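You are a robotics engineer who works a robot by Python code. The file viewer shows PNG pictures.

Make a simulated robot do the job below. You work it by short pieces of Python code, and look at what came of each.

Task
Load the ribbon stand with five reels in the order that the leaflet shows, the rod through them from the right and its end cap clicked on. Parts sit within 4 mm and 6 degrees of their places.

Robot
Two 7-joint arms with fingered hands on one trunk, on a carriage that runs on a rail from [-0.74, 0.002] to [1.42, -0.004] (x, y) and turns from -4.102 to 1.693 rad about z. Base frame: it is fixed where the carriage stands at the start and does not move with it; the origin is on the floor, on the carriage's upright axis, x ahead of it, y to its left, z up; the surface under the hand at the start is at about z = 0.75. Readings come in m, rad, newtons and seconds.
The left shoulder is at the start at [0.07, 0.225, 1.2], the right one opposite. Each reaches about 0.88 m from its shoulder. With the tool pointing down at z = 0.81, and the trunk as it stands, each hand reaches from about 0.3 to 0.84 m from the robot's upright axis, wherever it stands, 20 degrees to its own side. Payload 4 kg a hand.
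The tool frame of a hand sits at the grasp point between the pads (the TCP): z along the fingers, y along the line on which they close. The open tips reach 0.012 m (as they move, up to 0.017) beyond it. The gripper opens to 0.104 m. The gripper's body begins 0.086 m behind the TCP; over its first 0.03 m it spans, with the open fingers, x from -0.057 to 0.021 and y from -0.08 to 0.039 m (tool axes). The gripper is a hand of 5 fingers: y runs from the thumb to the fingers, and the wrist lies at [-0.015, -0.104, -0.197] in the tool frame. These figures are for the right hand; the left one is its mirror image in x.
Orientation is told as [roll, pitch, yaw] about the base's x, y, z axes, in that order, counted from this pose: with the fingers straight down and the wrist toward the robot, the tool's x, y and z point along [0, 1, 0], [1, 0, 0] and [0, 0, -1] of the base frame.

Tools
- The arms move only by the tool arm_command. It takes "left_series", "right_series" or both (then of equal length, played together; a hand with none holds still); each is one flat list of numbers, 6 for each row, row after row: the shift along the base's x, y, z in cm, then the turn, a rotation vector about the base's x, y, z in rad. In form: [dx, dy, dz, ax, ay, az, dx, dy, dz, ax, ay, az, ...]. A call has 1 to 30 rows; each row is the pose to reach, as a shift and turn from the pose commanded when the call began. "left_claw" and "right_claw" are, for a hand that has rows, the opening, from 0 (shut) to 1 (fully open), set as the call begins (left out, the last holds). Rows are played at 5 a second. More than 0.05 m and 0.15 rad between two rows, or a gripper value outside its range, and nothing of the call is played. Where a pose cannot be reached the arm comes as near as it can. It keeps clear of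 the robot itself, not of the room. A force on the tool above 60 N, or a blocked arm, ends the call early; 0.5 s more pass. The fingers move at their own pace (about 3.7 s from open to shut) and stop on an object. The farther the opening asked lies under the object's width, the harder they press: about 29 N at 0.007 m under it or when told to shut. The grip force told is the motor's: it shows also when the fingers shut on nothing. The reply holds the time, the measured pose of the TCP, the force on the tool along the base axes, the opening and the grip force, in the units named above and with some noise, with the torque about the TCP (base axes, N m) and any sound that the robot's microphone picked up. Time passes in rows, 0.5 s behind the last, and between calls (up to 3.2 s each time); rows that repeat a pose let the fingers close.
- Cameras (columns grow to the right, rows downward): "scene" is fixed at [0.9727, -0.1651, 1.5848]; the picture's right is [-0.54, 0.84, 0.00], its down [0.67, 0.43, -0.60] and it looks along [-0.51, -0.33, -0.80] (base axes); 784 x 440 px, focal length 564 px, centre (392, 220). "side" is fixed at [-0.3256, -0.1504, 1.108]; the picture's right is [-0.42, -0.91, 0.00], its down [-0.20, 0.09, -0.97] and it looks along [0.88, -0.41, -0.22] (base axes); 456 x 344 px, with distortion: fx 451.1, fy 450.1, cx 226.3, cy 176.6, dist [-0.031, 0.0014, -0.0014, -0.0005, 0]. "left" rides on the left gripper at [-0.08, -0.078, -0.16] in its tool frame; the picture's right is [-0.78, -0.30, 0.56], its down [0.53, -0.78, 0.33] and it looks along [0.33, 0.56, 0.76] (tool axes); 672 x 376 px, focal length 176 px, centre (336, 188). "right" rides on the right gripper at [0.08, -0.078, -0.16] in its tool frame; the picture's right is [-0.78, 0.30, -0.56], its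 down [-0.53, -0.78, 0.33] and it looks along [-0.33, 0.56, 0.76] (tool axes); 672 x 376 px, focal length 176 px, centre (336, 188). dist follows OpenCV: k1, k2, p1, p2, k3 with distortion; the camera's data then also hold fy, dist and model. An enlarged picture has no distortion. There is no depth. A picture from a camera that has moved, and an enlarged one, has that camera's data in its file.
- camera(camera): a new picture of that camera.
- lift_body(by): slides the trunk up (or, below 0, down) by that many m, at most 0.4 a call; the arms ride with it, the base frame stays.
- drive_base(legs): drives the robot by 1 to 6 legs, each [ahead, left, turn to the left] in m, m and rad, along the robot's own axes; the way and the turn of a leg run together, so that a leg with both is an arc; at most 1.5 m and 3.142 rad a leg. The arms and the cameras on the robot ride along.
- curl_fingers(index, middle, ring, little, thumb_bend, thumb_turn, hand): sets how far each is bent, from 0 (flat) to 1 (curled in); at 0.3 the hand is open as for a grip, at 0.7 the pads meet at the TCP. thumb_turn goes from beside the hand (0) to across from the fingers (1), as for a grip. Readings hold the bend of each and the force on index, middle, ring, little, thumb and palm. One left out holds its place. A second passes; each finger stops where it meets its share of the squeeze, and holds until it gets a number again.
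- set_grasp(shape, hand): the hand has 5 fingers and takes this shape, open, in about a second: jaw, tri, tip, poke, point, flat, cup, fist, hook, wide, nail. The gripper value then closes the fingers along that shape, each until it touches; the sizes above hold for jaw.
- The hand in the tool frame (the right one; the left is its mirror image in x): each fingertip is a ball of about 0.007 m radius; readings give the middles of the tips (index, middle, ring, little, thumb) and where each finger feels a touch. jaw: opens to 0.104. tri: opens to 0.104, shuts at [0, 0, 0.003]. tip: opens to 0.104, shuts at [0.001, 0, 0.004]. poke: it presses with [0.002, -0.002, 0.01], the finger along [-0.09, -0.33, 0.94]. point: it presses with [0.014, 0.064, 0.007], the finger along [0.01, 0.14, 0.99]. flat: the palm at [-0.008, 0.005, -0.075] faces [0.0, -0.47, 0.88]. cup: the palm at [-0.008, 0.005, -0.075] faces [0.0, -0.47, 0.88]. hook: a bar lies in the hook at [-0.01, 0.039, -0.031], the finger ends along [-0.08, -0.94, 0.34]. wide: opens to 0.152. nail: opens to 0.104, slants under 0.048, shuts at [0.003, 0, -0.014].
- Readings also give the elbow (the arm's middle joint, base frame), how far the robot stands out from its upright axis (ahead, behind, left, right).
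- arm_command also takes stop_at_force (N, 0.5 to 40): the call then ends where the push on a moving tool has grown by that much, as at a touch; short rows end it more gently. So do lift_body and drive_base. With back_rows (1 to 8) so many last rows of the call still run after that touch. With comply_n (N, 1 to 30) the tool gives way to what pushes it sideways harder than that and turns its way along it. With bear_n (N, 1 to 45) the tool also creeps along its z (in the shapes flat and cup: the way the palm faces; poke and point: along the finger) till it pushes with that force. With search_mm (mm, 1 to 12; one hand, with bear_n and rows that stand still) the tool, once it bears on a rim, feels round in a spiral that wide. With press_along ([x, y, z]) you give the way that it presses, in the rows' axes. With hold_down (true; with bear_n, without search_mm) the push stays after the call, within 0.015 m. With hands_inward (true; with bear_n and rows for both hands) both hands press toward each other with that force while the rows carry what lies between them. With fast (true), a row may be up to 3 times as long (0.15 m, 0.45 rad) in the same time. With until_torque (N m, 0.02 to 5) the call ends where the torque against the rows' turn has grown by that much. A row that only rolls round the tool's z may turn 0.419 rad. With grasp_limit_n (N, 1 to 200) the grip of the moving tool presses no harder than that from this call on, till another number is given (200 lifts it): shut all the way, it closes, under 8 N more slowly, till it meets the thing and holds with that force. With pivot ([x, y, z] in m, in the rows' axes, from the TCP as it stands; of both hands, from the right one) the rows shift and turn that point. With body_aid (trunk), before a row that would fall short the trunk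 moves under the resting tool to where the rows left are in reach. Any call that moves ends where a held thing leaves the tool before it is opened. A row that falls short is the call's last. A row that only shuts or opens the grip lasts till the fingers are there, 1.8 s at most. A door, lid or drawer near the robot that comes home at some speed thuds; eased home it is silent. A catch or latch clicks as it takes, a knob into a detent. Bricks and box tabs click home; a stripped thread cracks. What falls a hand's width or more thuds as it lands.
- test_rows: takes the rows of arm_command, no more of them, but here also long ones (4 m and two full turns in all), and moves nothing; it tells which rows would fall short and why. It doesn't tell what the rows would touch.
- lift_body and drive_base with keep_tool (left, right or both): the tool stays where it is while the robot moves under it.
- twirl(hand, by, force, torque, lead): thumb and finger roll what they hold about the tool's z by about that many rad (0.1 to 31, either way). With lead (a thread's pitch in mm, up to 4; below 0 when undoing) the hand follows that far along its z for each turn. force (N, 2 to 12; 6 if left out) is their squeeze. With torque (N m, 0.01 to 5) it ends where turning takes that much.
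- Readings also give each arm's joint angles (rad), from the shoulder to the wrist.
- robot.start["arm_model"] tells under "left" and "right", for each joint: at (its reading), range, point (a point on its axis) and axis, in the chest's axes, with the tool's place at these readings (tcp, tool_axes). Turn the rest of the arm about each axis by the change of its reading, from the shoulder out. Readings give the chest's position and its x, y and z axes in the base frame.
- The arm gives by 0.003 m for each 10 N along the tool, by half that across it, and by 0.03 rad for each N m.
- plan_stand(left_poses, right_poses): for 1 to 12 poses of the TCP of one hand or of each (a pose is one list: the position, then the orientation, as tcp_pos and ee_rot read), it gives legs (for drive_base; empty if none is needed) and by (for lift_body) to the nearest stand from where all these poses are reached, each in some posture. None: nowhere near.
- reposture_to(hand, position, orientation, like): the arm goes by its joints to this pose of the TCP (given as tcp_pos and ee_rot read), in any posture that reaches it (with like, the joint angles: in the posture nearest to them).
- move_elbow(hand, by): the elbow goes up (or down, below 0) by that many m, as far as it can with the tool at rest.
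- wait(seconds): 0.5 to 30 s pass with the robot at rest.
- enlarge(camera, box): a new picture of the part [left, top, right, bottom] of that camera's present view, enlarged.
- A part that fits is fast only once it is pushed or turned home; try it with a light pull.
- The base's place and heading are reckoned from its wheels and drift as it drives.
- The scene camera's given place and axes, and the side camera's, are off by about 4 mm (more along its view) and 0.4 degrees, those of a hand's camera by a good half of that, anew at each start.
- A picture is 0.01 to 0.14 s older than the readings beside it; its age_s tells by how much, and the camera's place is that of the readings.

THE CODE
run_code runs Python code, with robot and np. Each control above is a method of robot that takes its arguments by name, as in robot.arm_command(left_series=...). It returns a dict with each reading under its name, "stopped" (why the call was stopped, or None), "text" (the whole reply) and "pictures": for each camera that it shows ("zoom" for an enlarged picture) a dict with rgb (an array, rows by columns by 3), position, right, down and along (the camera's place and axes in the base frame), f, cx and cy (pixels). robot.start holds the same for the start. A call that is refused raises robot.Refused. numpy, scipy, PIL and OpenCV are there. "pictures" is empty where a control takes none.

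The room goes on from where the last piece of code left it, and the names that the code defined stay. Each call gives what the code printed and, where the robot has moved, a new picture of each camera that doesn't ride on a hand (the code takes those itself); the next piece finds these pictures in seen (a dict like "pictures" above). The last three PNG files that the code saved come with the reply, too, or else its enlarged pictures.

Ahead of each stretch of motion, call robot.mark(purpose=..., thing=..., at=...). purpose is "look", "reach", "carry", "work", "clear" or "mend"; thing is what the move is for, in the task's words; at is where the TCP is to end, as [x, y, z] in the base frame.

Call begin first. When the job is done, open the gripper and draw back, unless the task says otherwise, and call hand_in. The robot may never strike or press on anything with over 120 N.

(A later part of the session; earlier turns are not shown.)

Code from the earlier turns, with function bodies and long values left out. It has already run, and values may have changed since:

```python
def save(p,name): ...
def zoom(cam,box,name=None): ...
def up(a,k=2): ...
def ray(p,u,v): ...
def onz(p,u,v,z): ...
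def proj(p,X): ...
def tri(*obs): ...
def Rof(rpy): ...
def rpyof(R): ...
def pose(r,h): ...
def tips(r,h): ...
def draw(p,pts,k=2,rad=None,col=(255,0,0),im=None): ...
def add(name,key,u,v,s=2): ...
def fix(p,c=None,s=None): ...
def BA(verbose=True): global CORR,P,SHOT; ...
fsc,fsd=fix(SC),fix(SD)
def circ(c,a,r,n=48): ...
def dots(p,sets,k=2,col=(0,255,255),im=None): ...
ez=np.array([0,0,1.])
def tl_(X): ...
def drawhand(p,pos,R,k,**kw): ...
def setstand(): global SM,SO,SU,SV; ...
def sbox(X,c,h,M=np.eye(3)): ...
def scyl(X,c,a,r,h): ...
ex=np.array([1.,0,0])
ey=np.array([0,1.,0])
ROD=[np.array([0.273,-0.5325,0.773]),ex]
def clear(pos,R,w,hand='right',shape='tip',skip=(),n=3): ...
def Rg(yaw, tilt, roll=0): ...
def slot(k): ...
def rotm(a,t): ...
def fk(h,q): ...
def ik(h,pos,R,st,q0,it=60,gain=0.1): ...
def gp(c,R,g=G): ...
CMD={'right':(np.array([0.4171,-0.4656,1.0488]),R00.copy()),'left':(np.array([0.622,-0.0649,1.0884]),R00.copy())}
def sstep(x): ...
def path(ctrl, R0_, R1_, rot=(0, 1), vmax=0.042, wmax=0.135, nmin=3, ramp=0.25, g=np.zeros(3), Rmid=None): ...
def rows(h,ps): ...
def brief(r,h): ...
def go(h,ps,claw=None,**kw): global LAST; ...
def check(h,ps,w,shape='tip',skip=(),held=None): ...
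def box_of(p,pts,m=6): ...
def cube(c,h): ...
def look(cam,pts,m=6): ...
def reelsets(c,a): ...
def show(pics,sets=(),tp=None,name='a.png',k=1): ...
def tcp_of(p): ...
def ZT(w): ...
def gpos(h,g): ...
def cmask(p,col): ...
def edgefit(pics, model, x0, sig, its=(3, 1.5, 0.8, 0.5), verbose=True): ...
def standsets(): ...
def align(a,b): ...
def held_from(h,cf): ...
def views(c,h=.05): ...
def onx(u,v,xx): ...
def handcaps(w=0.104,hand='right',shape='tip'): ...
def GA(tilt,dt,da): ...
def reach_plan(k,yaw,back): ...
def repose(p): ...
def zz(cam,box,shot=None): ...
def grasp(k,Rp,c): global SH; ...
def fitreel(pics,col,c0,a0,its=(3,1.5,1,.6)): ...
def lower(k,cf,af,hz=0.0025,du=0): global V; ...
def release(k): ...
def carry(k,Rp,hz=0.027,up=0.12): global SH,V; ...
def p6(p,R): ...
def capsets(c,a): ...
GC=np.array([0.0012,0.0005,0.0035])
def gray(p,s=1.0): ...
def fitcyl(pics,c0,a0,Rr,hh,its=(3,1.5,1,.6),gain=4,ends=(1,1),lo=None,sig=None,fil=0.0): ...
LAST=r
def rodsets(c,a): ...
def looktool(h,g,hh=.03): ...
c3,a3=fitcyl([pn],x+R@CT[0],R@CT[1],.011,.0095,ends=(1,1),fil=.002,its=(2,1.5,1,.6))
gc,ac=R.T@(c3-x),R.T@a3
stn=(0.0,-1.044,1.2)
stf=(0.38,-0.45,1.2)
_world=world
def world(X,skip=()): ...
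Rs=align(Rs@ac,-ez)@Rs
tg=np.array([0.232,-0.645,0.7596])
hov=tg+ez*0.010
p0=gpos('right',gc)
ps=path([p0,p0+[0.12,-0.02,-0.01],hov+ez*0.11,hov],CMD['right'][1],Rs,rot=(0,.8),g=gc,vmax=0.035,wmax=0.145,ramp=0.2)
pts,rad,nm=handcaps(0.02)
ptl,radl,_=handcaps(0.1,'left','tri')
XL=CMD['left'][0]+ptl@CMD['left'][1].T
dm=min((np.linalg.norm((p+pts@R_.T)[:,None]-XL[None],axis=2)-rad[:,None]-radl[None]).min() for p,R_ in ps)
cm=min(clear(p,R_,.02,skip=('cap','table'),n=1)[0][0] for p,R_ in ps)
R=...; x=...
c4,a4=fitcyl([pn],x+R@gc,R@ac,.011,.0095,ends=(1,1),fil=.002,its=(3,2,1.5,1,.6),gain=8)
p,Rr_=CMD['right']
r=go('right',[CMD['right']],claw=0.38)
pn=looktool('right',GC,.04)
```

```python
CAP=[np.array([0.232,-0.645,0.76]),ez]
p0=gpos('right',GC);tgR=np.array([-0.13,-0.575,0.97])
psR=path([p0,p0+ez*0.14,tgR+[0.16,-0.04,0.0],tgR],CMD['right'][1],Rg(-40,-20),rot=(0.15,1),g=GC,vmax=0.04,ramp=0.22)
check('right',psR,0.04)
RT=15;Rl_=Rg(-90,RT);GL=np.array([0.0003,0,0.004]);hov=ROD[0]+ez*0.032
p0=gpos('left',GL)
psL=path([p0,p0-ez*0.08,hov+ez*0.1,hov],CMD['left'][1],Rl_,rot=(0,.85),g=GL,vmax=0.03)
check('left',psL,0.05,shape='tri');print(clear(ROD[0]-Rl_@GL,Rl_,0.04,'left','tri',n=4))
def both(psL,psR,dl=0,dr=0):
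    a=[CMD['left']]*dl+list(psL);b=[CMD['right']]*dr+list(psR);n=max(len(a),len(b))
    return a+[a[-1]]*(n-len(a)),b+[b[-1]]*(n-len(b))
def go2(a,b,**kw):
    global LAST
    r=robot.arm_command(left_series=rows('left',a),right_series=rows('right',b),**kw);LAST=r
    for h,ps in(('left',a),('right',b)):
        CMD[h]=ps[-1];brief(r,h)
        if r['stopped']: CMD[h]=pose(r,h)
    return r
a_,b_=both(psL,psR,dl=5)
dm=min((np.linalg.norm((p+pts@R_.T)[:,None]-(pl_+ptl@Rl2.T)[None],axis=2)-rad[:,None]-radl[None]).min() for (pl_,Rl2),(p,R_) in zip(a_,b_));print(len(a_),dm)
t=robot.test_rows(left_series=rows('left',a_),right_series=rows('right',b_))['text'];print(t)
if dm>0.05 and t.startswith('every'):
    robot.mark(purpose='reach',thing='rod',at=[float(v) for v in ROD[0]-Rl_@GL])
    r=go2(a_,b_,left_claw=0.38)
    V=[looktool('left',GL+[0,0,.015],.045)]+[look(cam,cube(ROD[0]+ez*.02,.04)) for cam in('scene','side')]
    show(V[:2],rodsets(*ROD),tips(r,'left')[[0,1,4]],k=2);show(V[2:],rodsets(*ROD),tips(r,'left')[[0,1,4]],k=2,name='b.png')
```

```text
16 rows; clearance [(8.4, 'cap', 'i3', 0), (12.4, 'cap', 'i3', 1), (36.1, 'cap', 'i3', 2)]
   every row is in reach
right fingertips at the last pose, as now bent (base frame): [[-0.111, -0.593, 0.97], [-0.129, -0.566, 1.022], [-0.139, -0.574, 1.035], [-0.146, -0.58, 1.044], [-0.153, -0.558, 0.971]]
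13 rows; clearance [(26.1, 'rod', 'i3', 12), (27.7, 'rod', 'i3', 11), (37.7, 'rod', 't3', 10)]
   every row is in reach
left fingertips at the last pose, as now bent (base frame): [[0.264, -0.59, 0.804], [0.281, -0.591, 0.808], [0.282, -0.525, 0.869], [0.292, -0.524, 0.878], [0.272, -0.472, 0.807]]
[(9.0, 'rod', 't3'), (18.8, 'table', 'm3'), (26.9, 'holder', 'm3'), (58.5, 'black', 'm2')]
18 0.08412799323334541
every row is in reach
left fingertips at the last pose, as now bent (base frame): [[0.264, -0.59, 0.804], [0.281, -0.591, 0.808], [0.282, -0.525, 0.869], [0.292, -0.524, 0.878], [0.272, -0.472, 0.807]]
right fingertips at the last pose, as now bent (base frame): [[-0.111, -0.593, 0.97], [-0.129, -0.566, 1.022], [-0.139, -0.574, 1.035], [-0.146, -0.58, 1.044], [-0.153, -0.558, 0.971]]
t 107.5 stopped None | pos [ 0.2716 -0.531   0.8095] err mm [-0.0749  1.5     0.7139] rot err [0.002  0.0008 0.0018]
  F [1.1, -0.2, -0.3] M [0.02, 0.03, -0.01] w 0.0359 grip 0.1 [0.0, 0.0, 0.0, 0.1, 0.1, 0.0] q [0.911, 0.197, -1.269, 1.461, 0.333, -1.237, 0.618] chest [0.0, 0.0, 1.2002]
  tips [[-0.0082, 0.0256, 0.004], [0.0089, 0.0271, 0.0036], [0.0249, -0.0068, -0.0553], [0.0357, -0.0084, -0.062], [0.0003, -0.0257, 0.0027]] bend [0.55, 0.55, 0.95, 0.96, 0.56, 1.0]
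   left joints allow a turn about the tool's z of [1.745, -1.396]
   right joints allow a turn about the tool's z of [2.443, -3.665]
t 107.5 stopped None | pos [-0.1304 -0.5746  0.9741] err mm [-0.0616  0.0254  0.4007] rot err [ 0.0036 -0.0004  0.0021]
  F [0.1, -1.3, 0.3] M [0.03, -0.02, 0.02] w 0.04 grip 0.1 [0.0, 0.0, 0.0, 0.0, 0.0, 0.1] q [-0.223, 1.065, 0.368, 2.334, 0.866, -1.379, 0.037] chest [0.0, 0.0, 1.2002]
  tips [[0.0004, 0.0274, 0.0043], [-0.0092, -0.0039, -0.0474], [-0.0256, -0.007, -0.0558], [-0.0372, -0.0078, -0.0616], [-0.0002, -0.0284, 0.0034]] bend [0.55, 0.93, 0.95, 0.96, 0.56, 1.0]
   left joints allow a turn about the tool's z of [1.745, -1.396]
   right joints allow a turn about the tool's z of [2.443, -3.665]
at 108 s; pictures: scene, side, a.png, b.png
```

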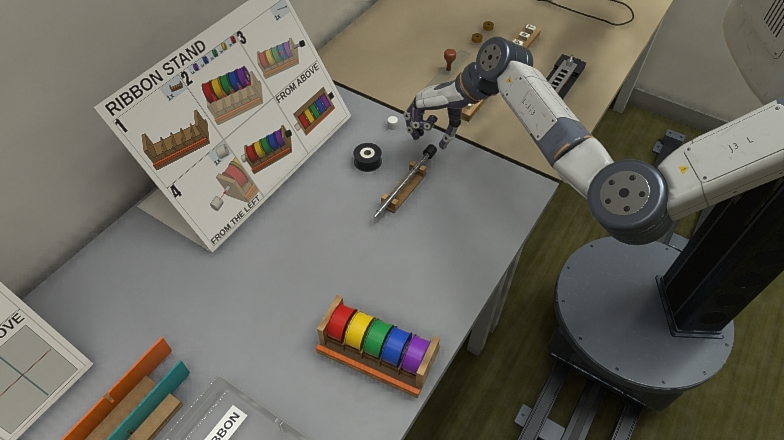

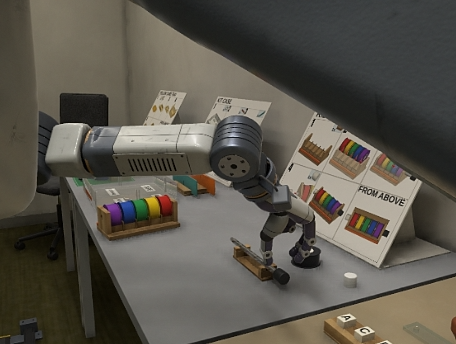

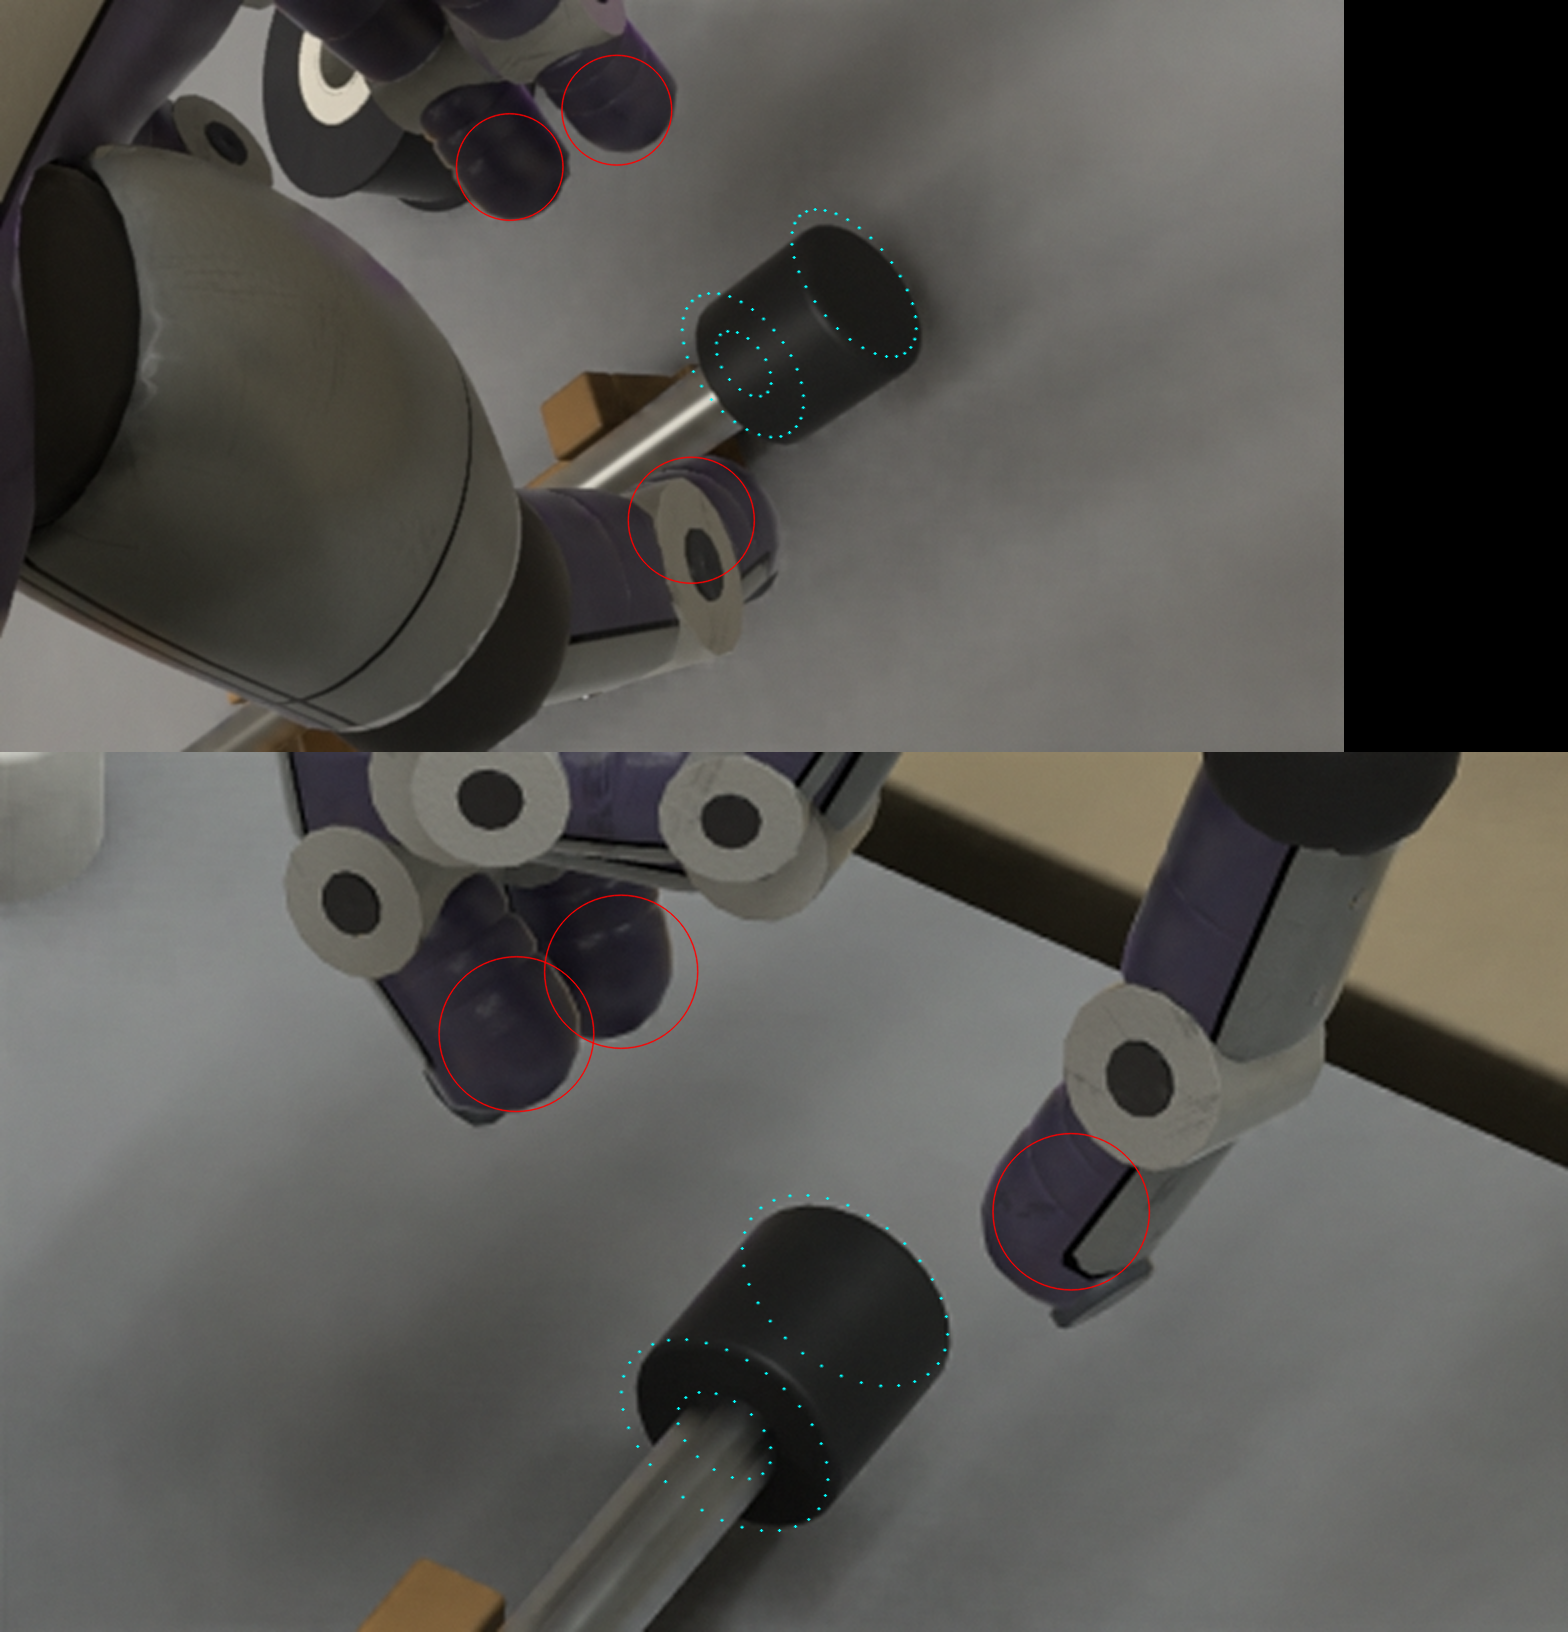

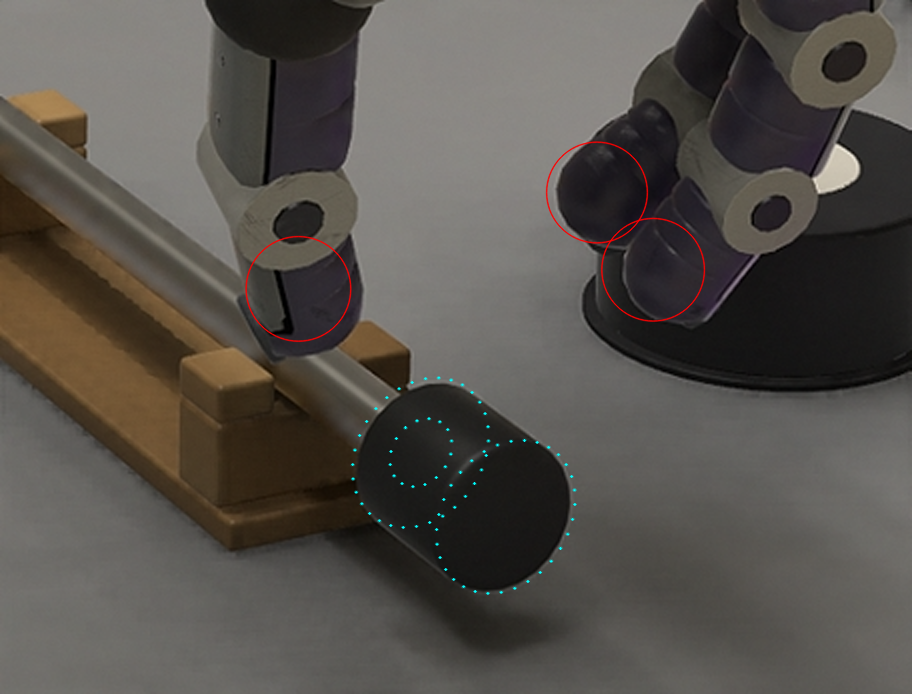

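```python
f0,f1,f2=[fix(p) for p in V]
T={'i':tri((f1,604/2,218/2),(f2,672/2,272/2)),'m':tri((f1,503/2,282/2),(f2,607/2,194/2)),'t':tri((f1,1068/2,463/2),(f2,303/2,298/2)),'head':tri((f1,793.5/2,614/2),(f2,464/2,487/2))}
for k in T: print(k,T[k][0],np.array(T[k][1])*1000)
print(tips(r,'left')[[0,1,4]])
print(tri((f1,793.5/2,614/2),(f2,464/2,487/2),(f0,809/2,334/2)))
W=[look(cam,cube(CAP[0],.03)) for cam in('scene','side')]
cf,af=fitcyl(W,CAP[0],-ez,.011,.01,ends=(1,1),fil=.002,sig=np.array([.003,.003,.0005,.001,.001]));print(cf,af)
show(W,capsets(cf,af))
```

```text
i [ 0.2642 -0.559   0.8026] [0.5077 0.5077]
m [ 0.2811 -0.5596  0.8076] [0.2219 0.2219]
t [ 0.272  -0.5058  0.8058] [0.0002 0.0002]
head [ 0.2725 -0.5321  0.7728] [0.3129 0.3129]
[[ 0.2648 -0.5566  0.8035]
 [ 0.2812 -0.5581  0.8083]
 [ 0.2725 -0.5053  0.807 ]]
(array([ 0.2724, -0.5316,  0.7727]), [np.float64(0.00028100071802305003), np.float64(0.0007865958877937638), np.float64(0.0009725006256899561)])
   n [66, 48] med res mm 0.109
[ 0.2314 -0.646   0.7607] [-0.     -0.0001 -1.    ]
at 108 s; pictures: a.png
```

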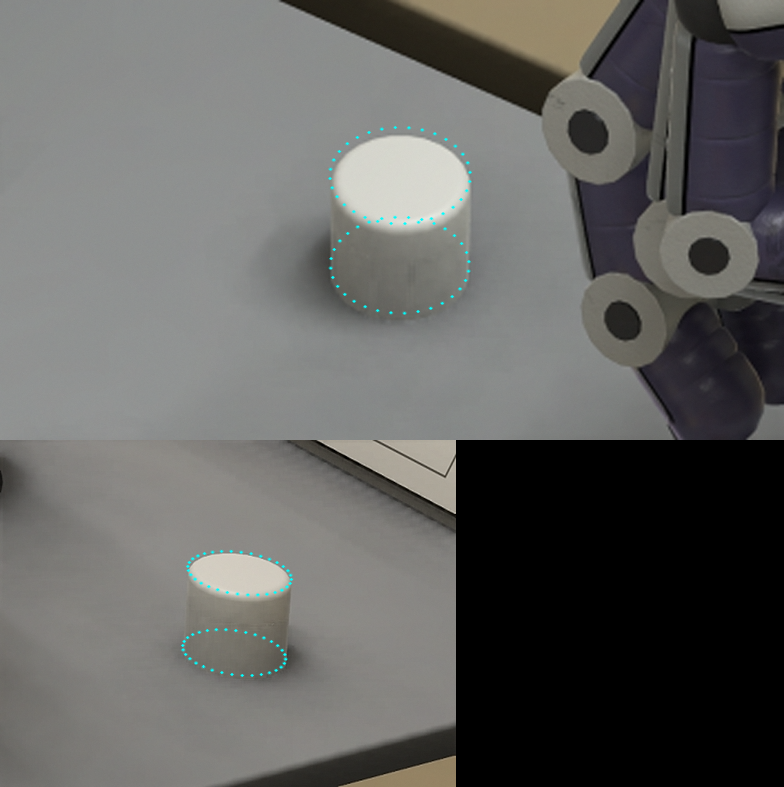

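```python
CAP=[np.array([0.2318,-0.646,0.76]),ez];ROD=[np.array([0.2725,-0.532,0.7728]),ex]
p0=gpos('left',GL);tg=p0+np.array([-0.0001,0.0003,-0.0328]);RT=7;Rl2=Rg(-90,RT)
ps=path([p0,tg],CMD['left'][1],Rl2,vmax=0.008,g=GL)
r=go('left',ps)
V=[looktool('left',GL,.035)]+[look(cam,cube(ROD[0],.035)) for cam in('scene','side')]
show(V,rodsets(*ROD),tips(r,'left')[[0,1,4]],k=1)
print((tips(r,'left')[[0,1,4]]-ROD[0])*1000)
```

```text
t 109.1 stopped None | pos [ 0.2721 -0.5321  0.776 ] err mm [-0.0148  0.1    -0.1336] rot err [ 0.      0.0022 -0.0052]
  F [0.3, 0.3, -0.2] M [0.01, 0.02, 0.02] w 0.0359 grip 0.0 [0.0, 0.1, 0.0, 0.1, 0.0, 0.1] q [0.855, 0.223, -1.223, 1.395, 0.419, -1.08, 0.585] chest [0.0001, 0.0, 1.2002]
  tips [[-0.0082, 0.0256, 0.004], [0.0089, 0.0271, 0.0036], [0.0249, -0.0068, -0.0553], [0.0357, -0.0084, -0.062], [0.0003, -0.0257, 0.0027]] bend [0.55, 0.55, 0.95, 0.96, 0.56, 1.0]
   left joints allow a turn about the tool's z of [1.571, -1.396]
[[ -8.1953 -25.6598  -1.7529]
 [  8.7258 -27.2479   0.6913]
 [  0.3548  25.5964   0.5553]]
at 109 s; pictures: scene, side, a.png
```

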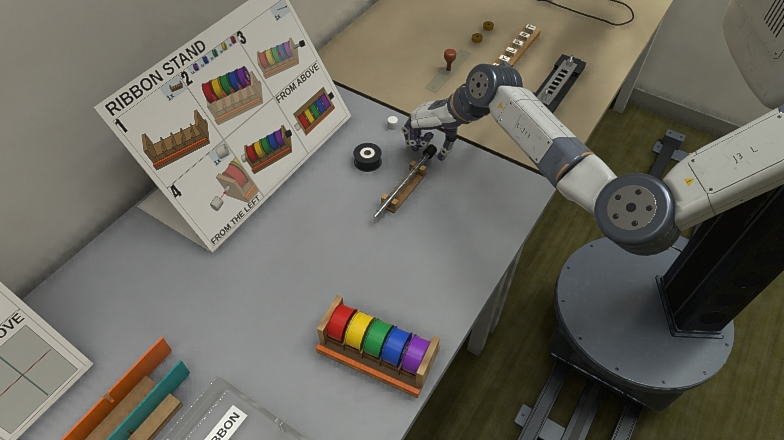

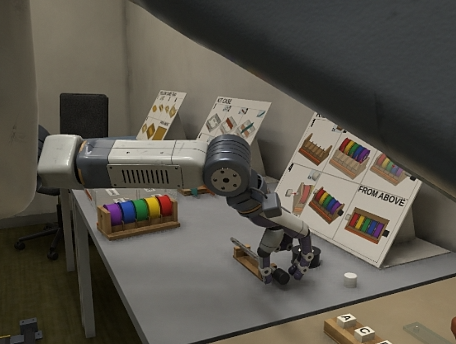

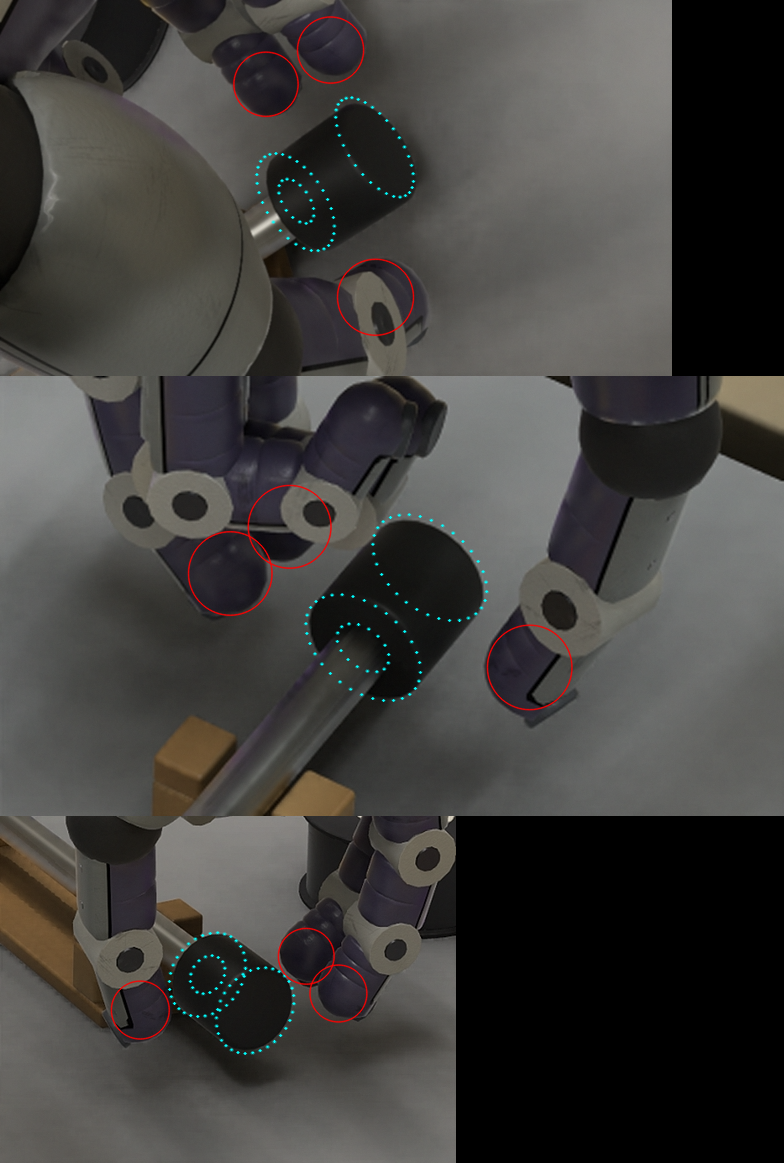

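```python
p,Rr_=CMD['left']
r=go('left',[(p+ez*0.001,Rr_)]*7,claw=0.0,grasp_limit_n=24)
V=[looktool('left',GL,.035)]+[look(cam,np.vstack([cube(ROD[0],.03),cube(ROD[0]+ex*.19,.02)])) for cam in('scene','side')]
show(V,rodsets(*ROD),tips(r,'left')[[0,1,4]],k=1)
```

```text
t 111.0 stopped None | pos [ 0.2725 -0.5318  0.7782] err mm [0.3852 0.4    1.0664] rot err [ 0.      0.0002 -0.0002]
  F [0.9, 0.4, 0.0] M [0.02, 0.01, 0.07] w 0.0117 grip 23.8 [13.5, 9.2, 0.0, 0.1, 24.6, 0.0] q [0.857, 0.225, -1.223, 1.398, 0.417, -1.084, 0.588] chest [0.0001, 0.0001, 1.2002]
  tips [[-0.0105, 0.0132, 0.0047], [0.0092, 0.0142, 0.0032], [0.0248, -0.0071, -0.0607], [0.0356, -0.0085, -0.067], [0.0002, -0.0175, 0.0028]] bend [0.64, 0.65, 0.99, 1.0, 0.63, 1.0]
   left_mean force [-0.06, 0.23, 0.32]
   left_touch [[-0.0103, 0.0087, 0.0036], [0.0086, 0.0087, 0.0043], None, None, [0.0003, -0.0125, 0.004]]
   right_mean force [0.04, 0.08, -0.1]
   left joints allow a turn about the tool's z of [1.571, -1.396]
at 111 s; pictures: scene, side, a.png
```

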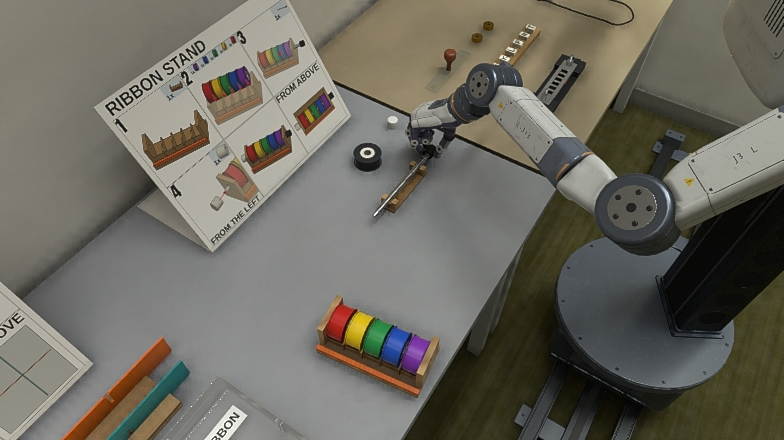

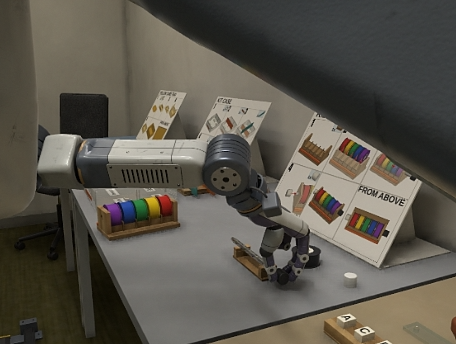

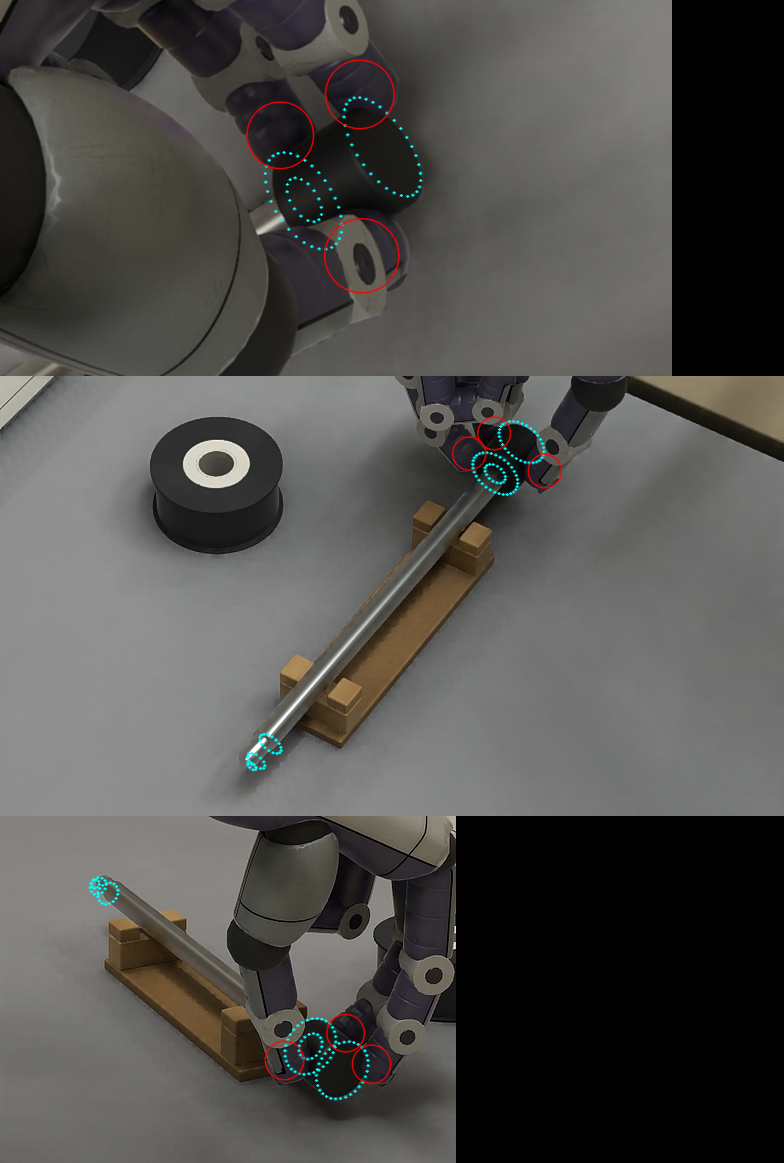

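```python
robot.mark(purpose='carry',thing='rod',at=[float(v) for v in SO+SU*0.29+ez*0.004])
p,Rr_=CMD['left']
r=go('left',[(p+ez*d,Rr_) for d in(.002,.007,.014,.02,.022)])
x,R=pose(r,'left');hc=x+R@np.array([0,-0.002,0.0045])
def rodviews(hc,a): return [look(cam,np.vstack([cube(hc,.02),cube(hc+a*.19,.02)])) for cam in('scene','side')]
V=rodviews(hc,ex)
show(V,rodsets(hc,ex),k=2)
ph=looktool('left',GL,.022);ph['rgb']=np.clip(np.asarray(ph['rgb']).astype(float)*2.2,0,255).astype(np.uint8)
show([ph],[],tips(r,'left')[[0,1,4]],k=1,name='b.png')
```

```text
t 112.5 stopped None | pos [ 0.2717 -0.5315  0.7996] err mm [-0.4148  0.7     0.4664] rot err [ 0.002   0.0042 -0.0022]
  F [-0.2, -0.1, -1.6] M [-0.05, 0.09, 0.0] w 0.0117 grip 24.1 [13.5, 8.2, 0.1, 0.0, 23.8, 0.0] q [0.878, 0.234, -1.204, 1.442, 0.443, -1.133, 0.579] chest [0.0002, -0.0002, 1.2002]
  tips [[-0.0122, 0.0131, 0.0041], [0.0089, 0.0133, 0.0036], [0.0248, -0.0038, -0.0658], [0.037, -0.0063, -0.0698], [0.0002, -0.0175, 0.0028]] bend [0.64, 0.66, 1.0, 1.0, 0.63, 1.0]
   left_touch [[-0.0102, 0.0086, 0.0038], [0.0087, 0.0089, 0.0039], None, None, [-0.0011, -0.0127, 0.0043]]
   left joints allow a turn about the tool's z of [1.745, -1.396]
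at 113 s; pictures: scene, side, a.png, b.png
```

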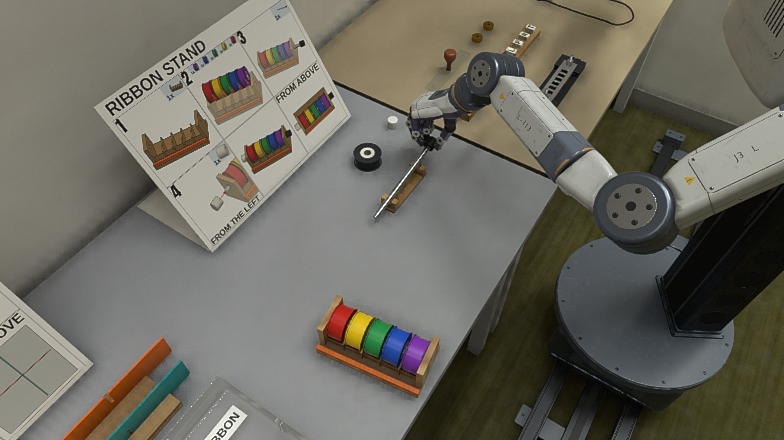

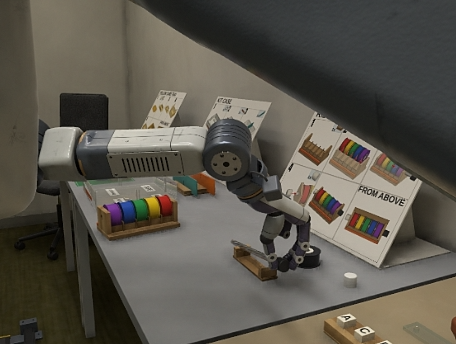

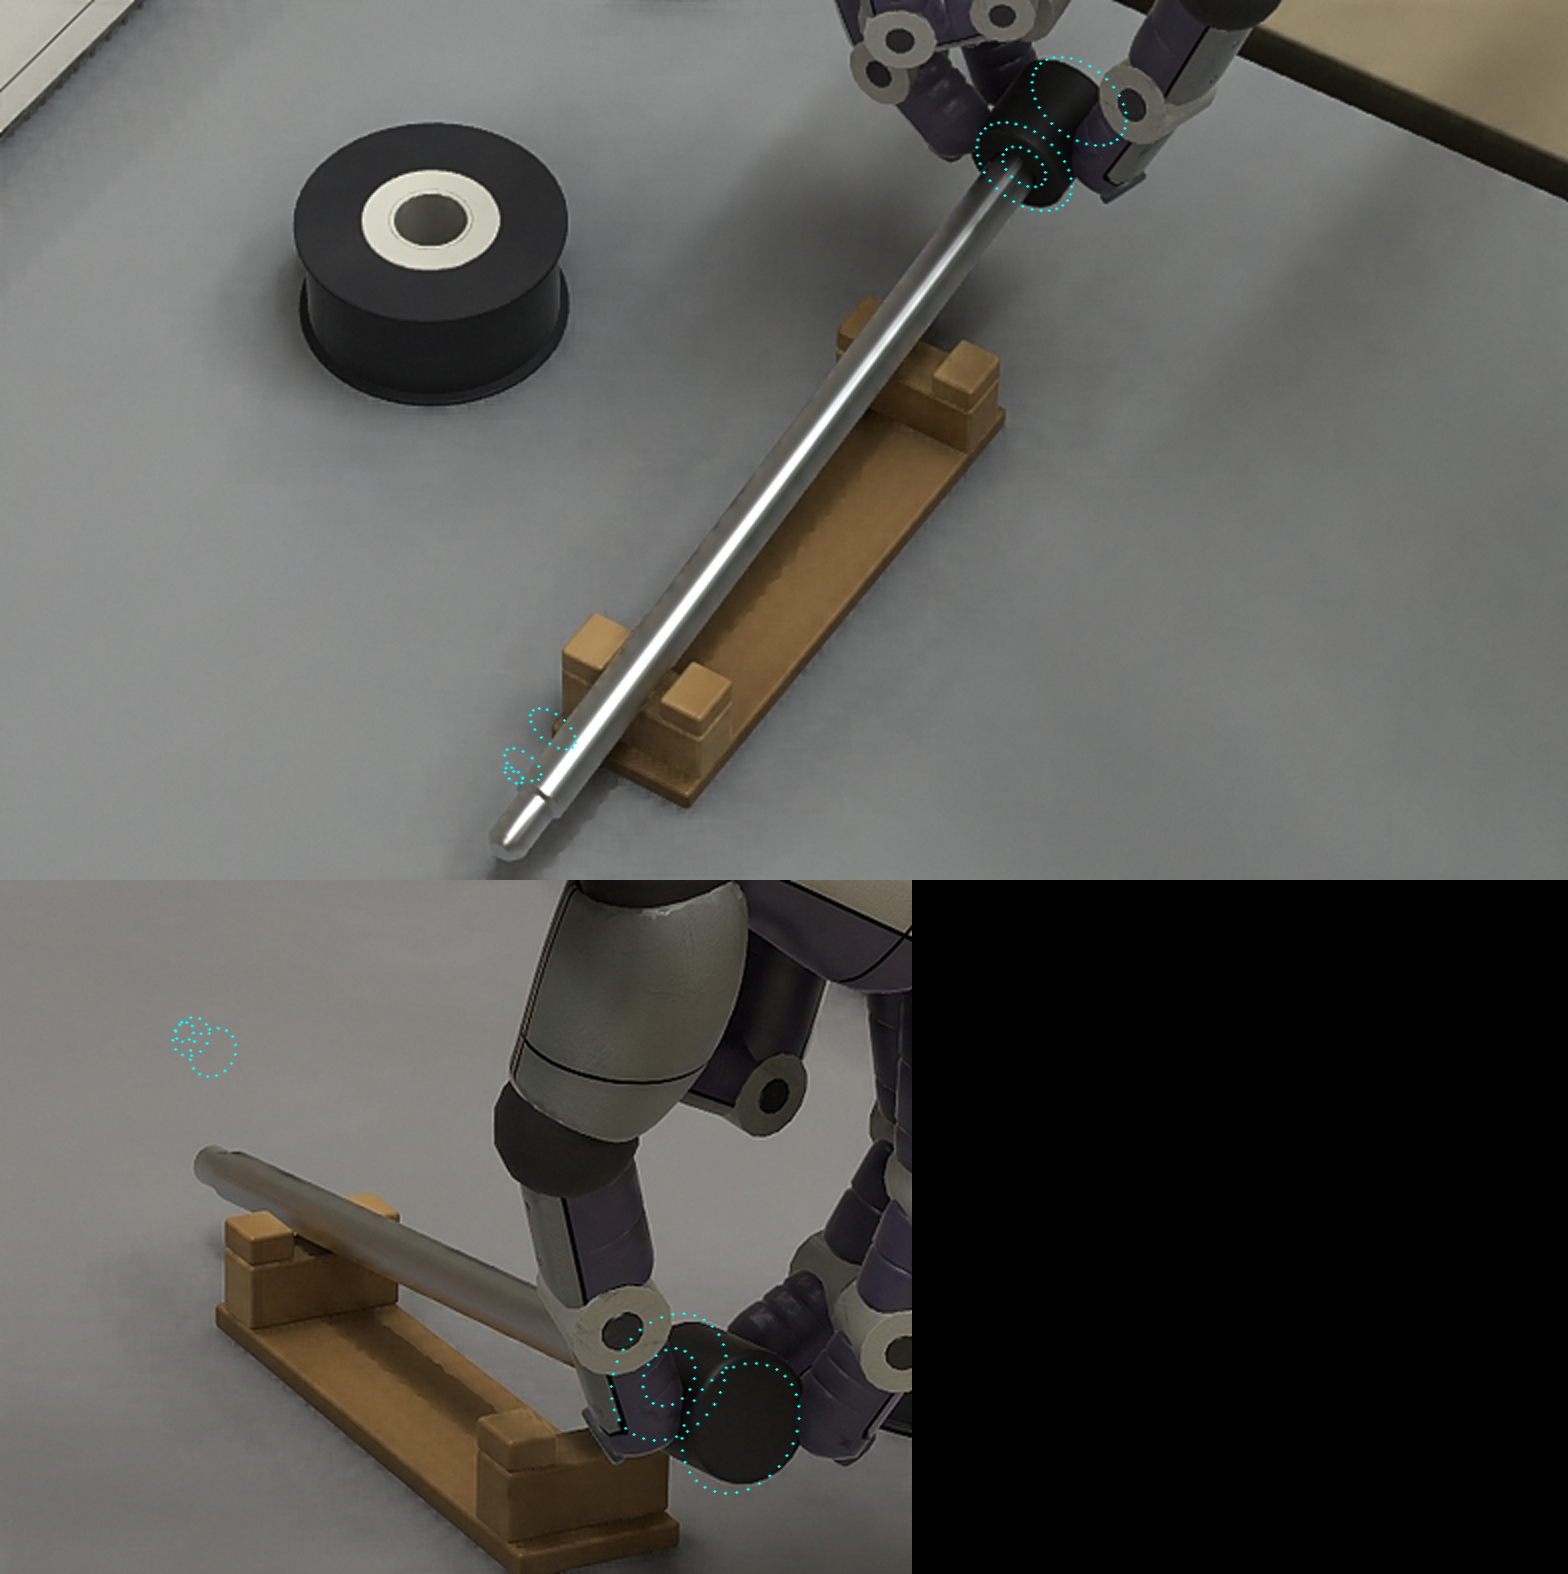

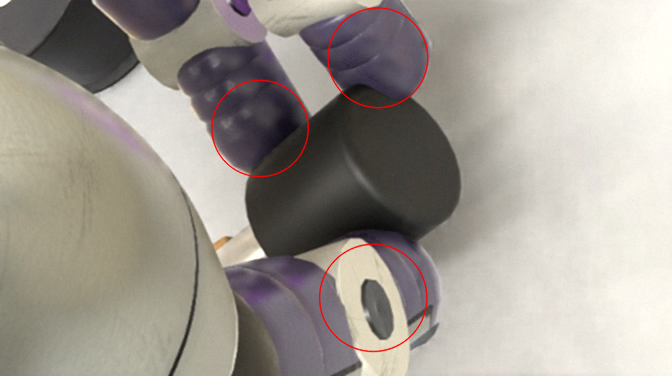

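```python
f1,f2=[fix(p) for p in V];print('tip',tri((f1,509/2,845/2),(f2,210/2,(1165-880)/2)))
robot.mark(purpose='mend',thing='rod',at=[0.272,-0.532,0.777])
p,Rr_=CMD['left']
r=go('left',[(p-ez*d-ey*e,Rr_) for d,e in[(.004,.0005),(.009,.001),(.014,.001),(.019,.001),(.022,.001)]],stop_at_force=4)
V=rodviews(ROD[0],ex);show(V,rodsets(*ROD),k=1)
```

```text
tip (array([ 0.4648, -0.5336,  0.7676]), [np.float64(1.1713298121122707e-07), np.float64(1.171329812403101e-07)])
t 113.9 stopped None | pos [ 0.2723 -0.533   0.7773] err mm [0.1852 0.2    0.1664] rot err [-0.001   0.0012 -0.0032]
  F [-0.9, 0.2, 1.7] M [-0.02, -0.06, -0.05] w 0.0117 grip 24.1 [12.7, 12.5, 0.0, 0.0, 25.1, 0.1] q [0.866, 0.223, -1.232, 1.395, 0.424, -1.08, 0.59] chest [-0.0003, 0.0001, 1.2]
  tips [[-0.0123, 0.012, 0.0041], [0.0101, 0.0134, 0.0027], [0.0248, -0.0038, -0.0658], [0.037, -0.0063, -0.0698], [0.0002, -0.0175, 0.0028]] bend [0.65, 0.67, 1.0, 1.0, 0.63, 1.0]
   left_touch [[-0.0097, 0.0089, 0.0042], [0.0093, 0.0088, 0.0035], None, None, [0.0001, -0.0126, 0.0033]]
   left joints allow a turn about the tool's z of [1.571, -1.396]
at 114 s; pictures: scene, side, a.png
```

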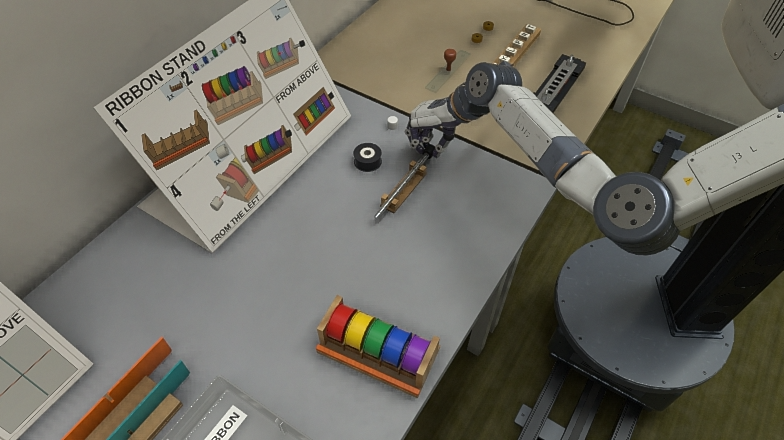

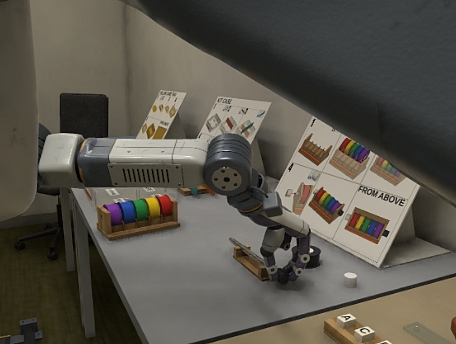

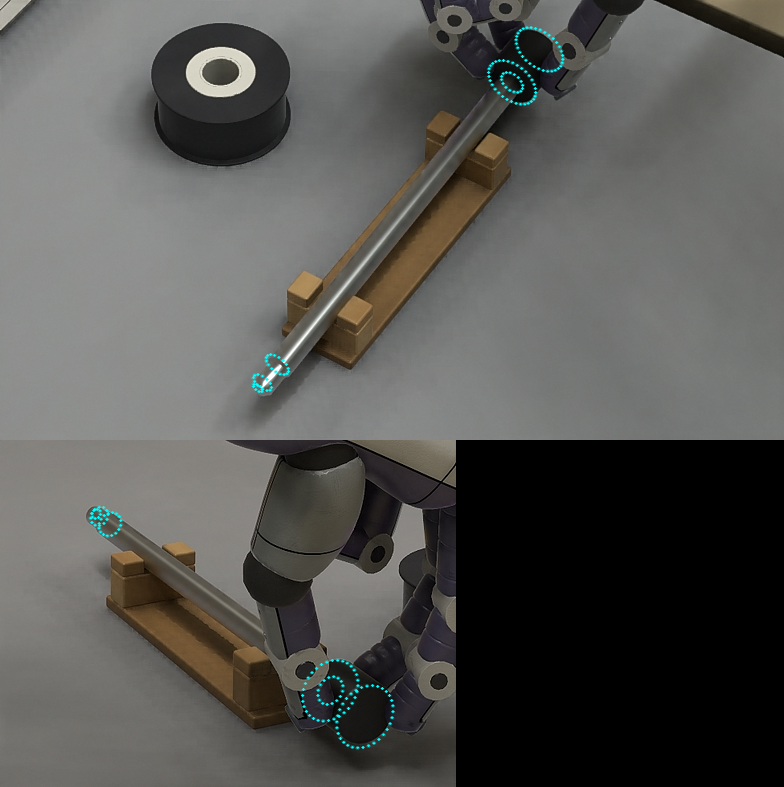

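```python
r=go('left',[CMD['left']],claw=0.30)
V=rodviews(ROD[0],ex)
def fitrod(V,hc,a,its=(3,1.5,1,.6),lo=-.07):
    c,a=fitcyl(V,hc+a*.097,a,.005,.086,ends=(0,0),lo=lo,its=its,gain=6,sig=np.array([.003]*3+[.03,.03]));c=c+a*((hc+a*.097-c)@a);return c-a*.097,a
hc,a=fitrod(V,ROD[0]+ey*.001,ex);print(hc,a)
GL=np.array([0.0,-0.0008,0.0037]);Rl3=Rg(-90,4)
tg=np.array([0.352,np.clip(hc[1]+a[1]*.08,-.5335,-.5305),0.7728])
p0=gpos('left',GL)
ps=path([p0,p0+ez*0.035,tg+ez*0.04,tg],CMD['left'][1],Rl3,vmax=0.014,g=GL)
print([clear(p,R,.03,'left','tri',n=2) for p,R in ps])
if min(clear(p,R,.03,'left','tri',skip=('rod',),n=1)[0][0] for p,R in ps)>5 and r['left_width']>0.026:
    robot.mark(purpose='reach',thing='rod',at=[float(v) for v in ps[-1][0]])
    r=go('left',ps)
    V=[looktool('left',GL,.035)]+[look(cam,cube(tg,.035)) for cam in('scene','side')]
    show(V,[circ(tg,ex,.005,16)],tips(r,'left')[[0,1,4]],k=1)
    print((tips(r,'left')[[0,1,4]]-tg)*1000)
```

```text
t 115.3 stopped None | pos [ 0.2734 -0.5326  0.7764] err mm [ 1.2852  0.6    -0.7336] rot err [ 0.      0.0032 -0.0032]
  F [-0.5, -0.2, 0.0] M [0.0, 0.0, -0.03] w 0.0313 grip 0.0 [0.1, 0.0, 0.0, 0.1, 0.0, 0.0] q [0.864, 0.225, -1.232, 1.395, 0.424, -1.08, 0.592] chest [-0.0002, -0.0, 1.2]
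  tips [[-0.0088, 0.0226, 0.0038], [0.0093, 0.023, 0.0039], [0.0251, -0.0059, -0.0568], [0.0367, -0.0079, -0.063], [-0.0002, -0.0224, 0.0027]] bend [0.58, 0.58, 0.96, 0.98, 0.58, 1.0]
   left_mean force [-0.3, -0.18, 0.45]
   right_mean force [-0.05, 0.22, -0.24]
   left joints allow a turn about the tool's z of [1.571, -1.396]
   n [36, 34] med res mm 0.06
[ 0.2725 -0.5318  0.7735] [ 1.      0.0057 -0.0018]
[[(2.8, 'rod', 't3'), (19.0, 'table', 'm3')], [(4.3, 'rod', 't3'), (25.3, 'holder', 'm3')], [(9.2, 'rod', 't3'), (22.9, 'holder', 'm3')], [(15.8, 'rod', 'i3'), (20.6, 'holder', 'm3')], [(19.6, 'holder', 't3'), (21.8, 'rod', 't3')], [(18.2, 'holder', 't3'), (22.0, 'rod', 't3')], [(15.9, 'holder', 't3'), (20.0, 'rod', 't3')], [(12.8, 'holder', 'i3'), (15.7, 'rod', 't3')], [(11.0, 'rod', 't3'), (11.3, 'holder', 'i3')], [(9.9, 'rod', 't3'), (11.4, 'holder', 'i3')], [(9.9, 'rod', 't3'), (10.0, 'holder', 't3')]]
t 117.8 stopped None | pos [ 0.3523 -0.5313  0.7777] err mm [0.5581 0.8124 1.209 ] rot err [ 0.002  -0.0012 -0.0032]
  F [0.2, 0.6, 0.7] M [0.0, 0.0, 0.0] w 0.0315 grip 0.0 [0.1, 0.0, 0.0, 0.0, 0.1, 0.0] q [0.89, 0.347, -1.173, 1.328, 0.614, -0.951, 0.417] chest [-0.0002, -0.0, 1.2004]
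  tips [[-0.0088, 0.0226, 0.0038], [0.0093, 0.023, 0.0039], [0.0248, -0.0073, -0.0551], [0.0353, -0.008, -0.0622], [-0.0002, -0.0224, 0.0027]] bend [0.58, 0.58, 0.95, 0.96, 0.58, 1.0]
   left joints allow a turn about the tool's z of [1.396, -1.92]
[[ -8.2806 -22.5514   0.4401]
 [  9.7795 -23.0116   1.6236]
 [  0.3638  22.4177   2.2374]]
at 118 s; pictures: scene, side, a.png
```

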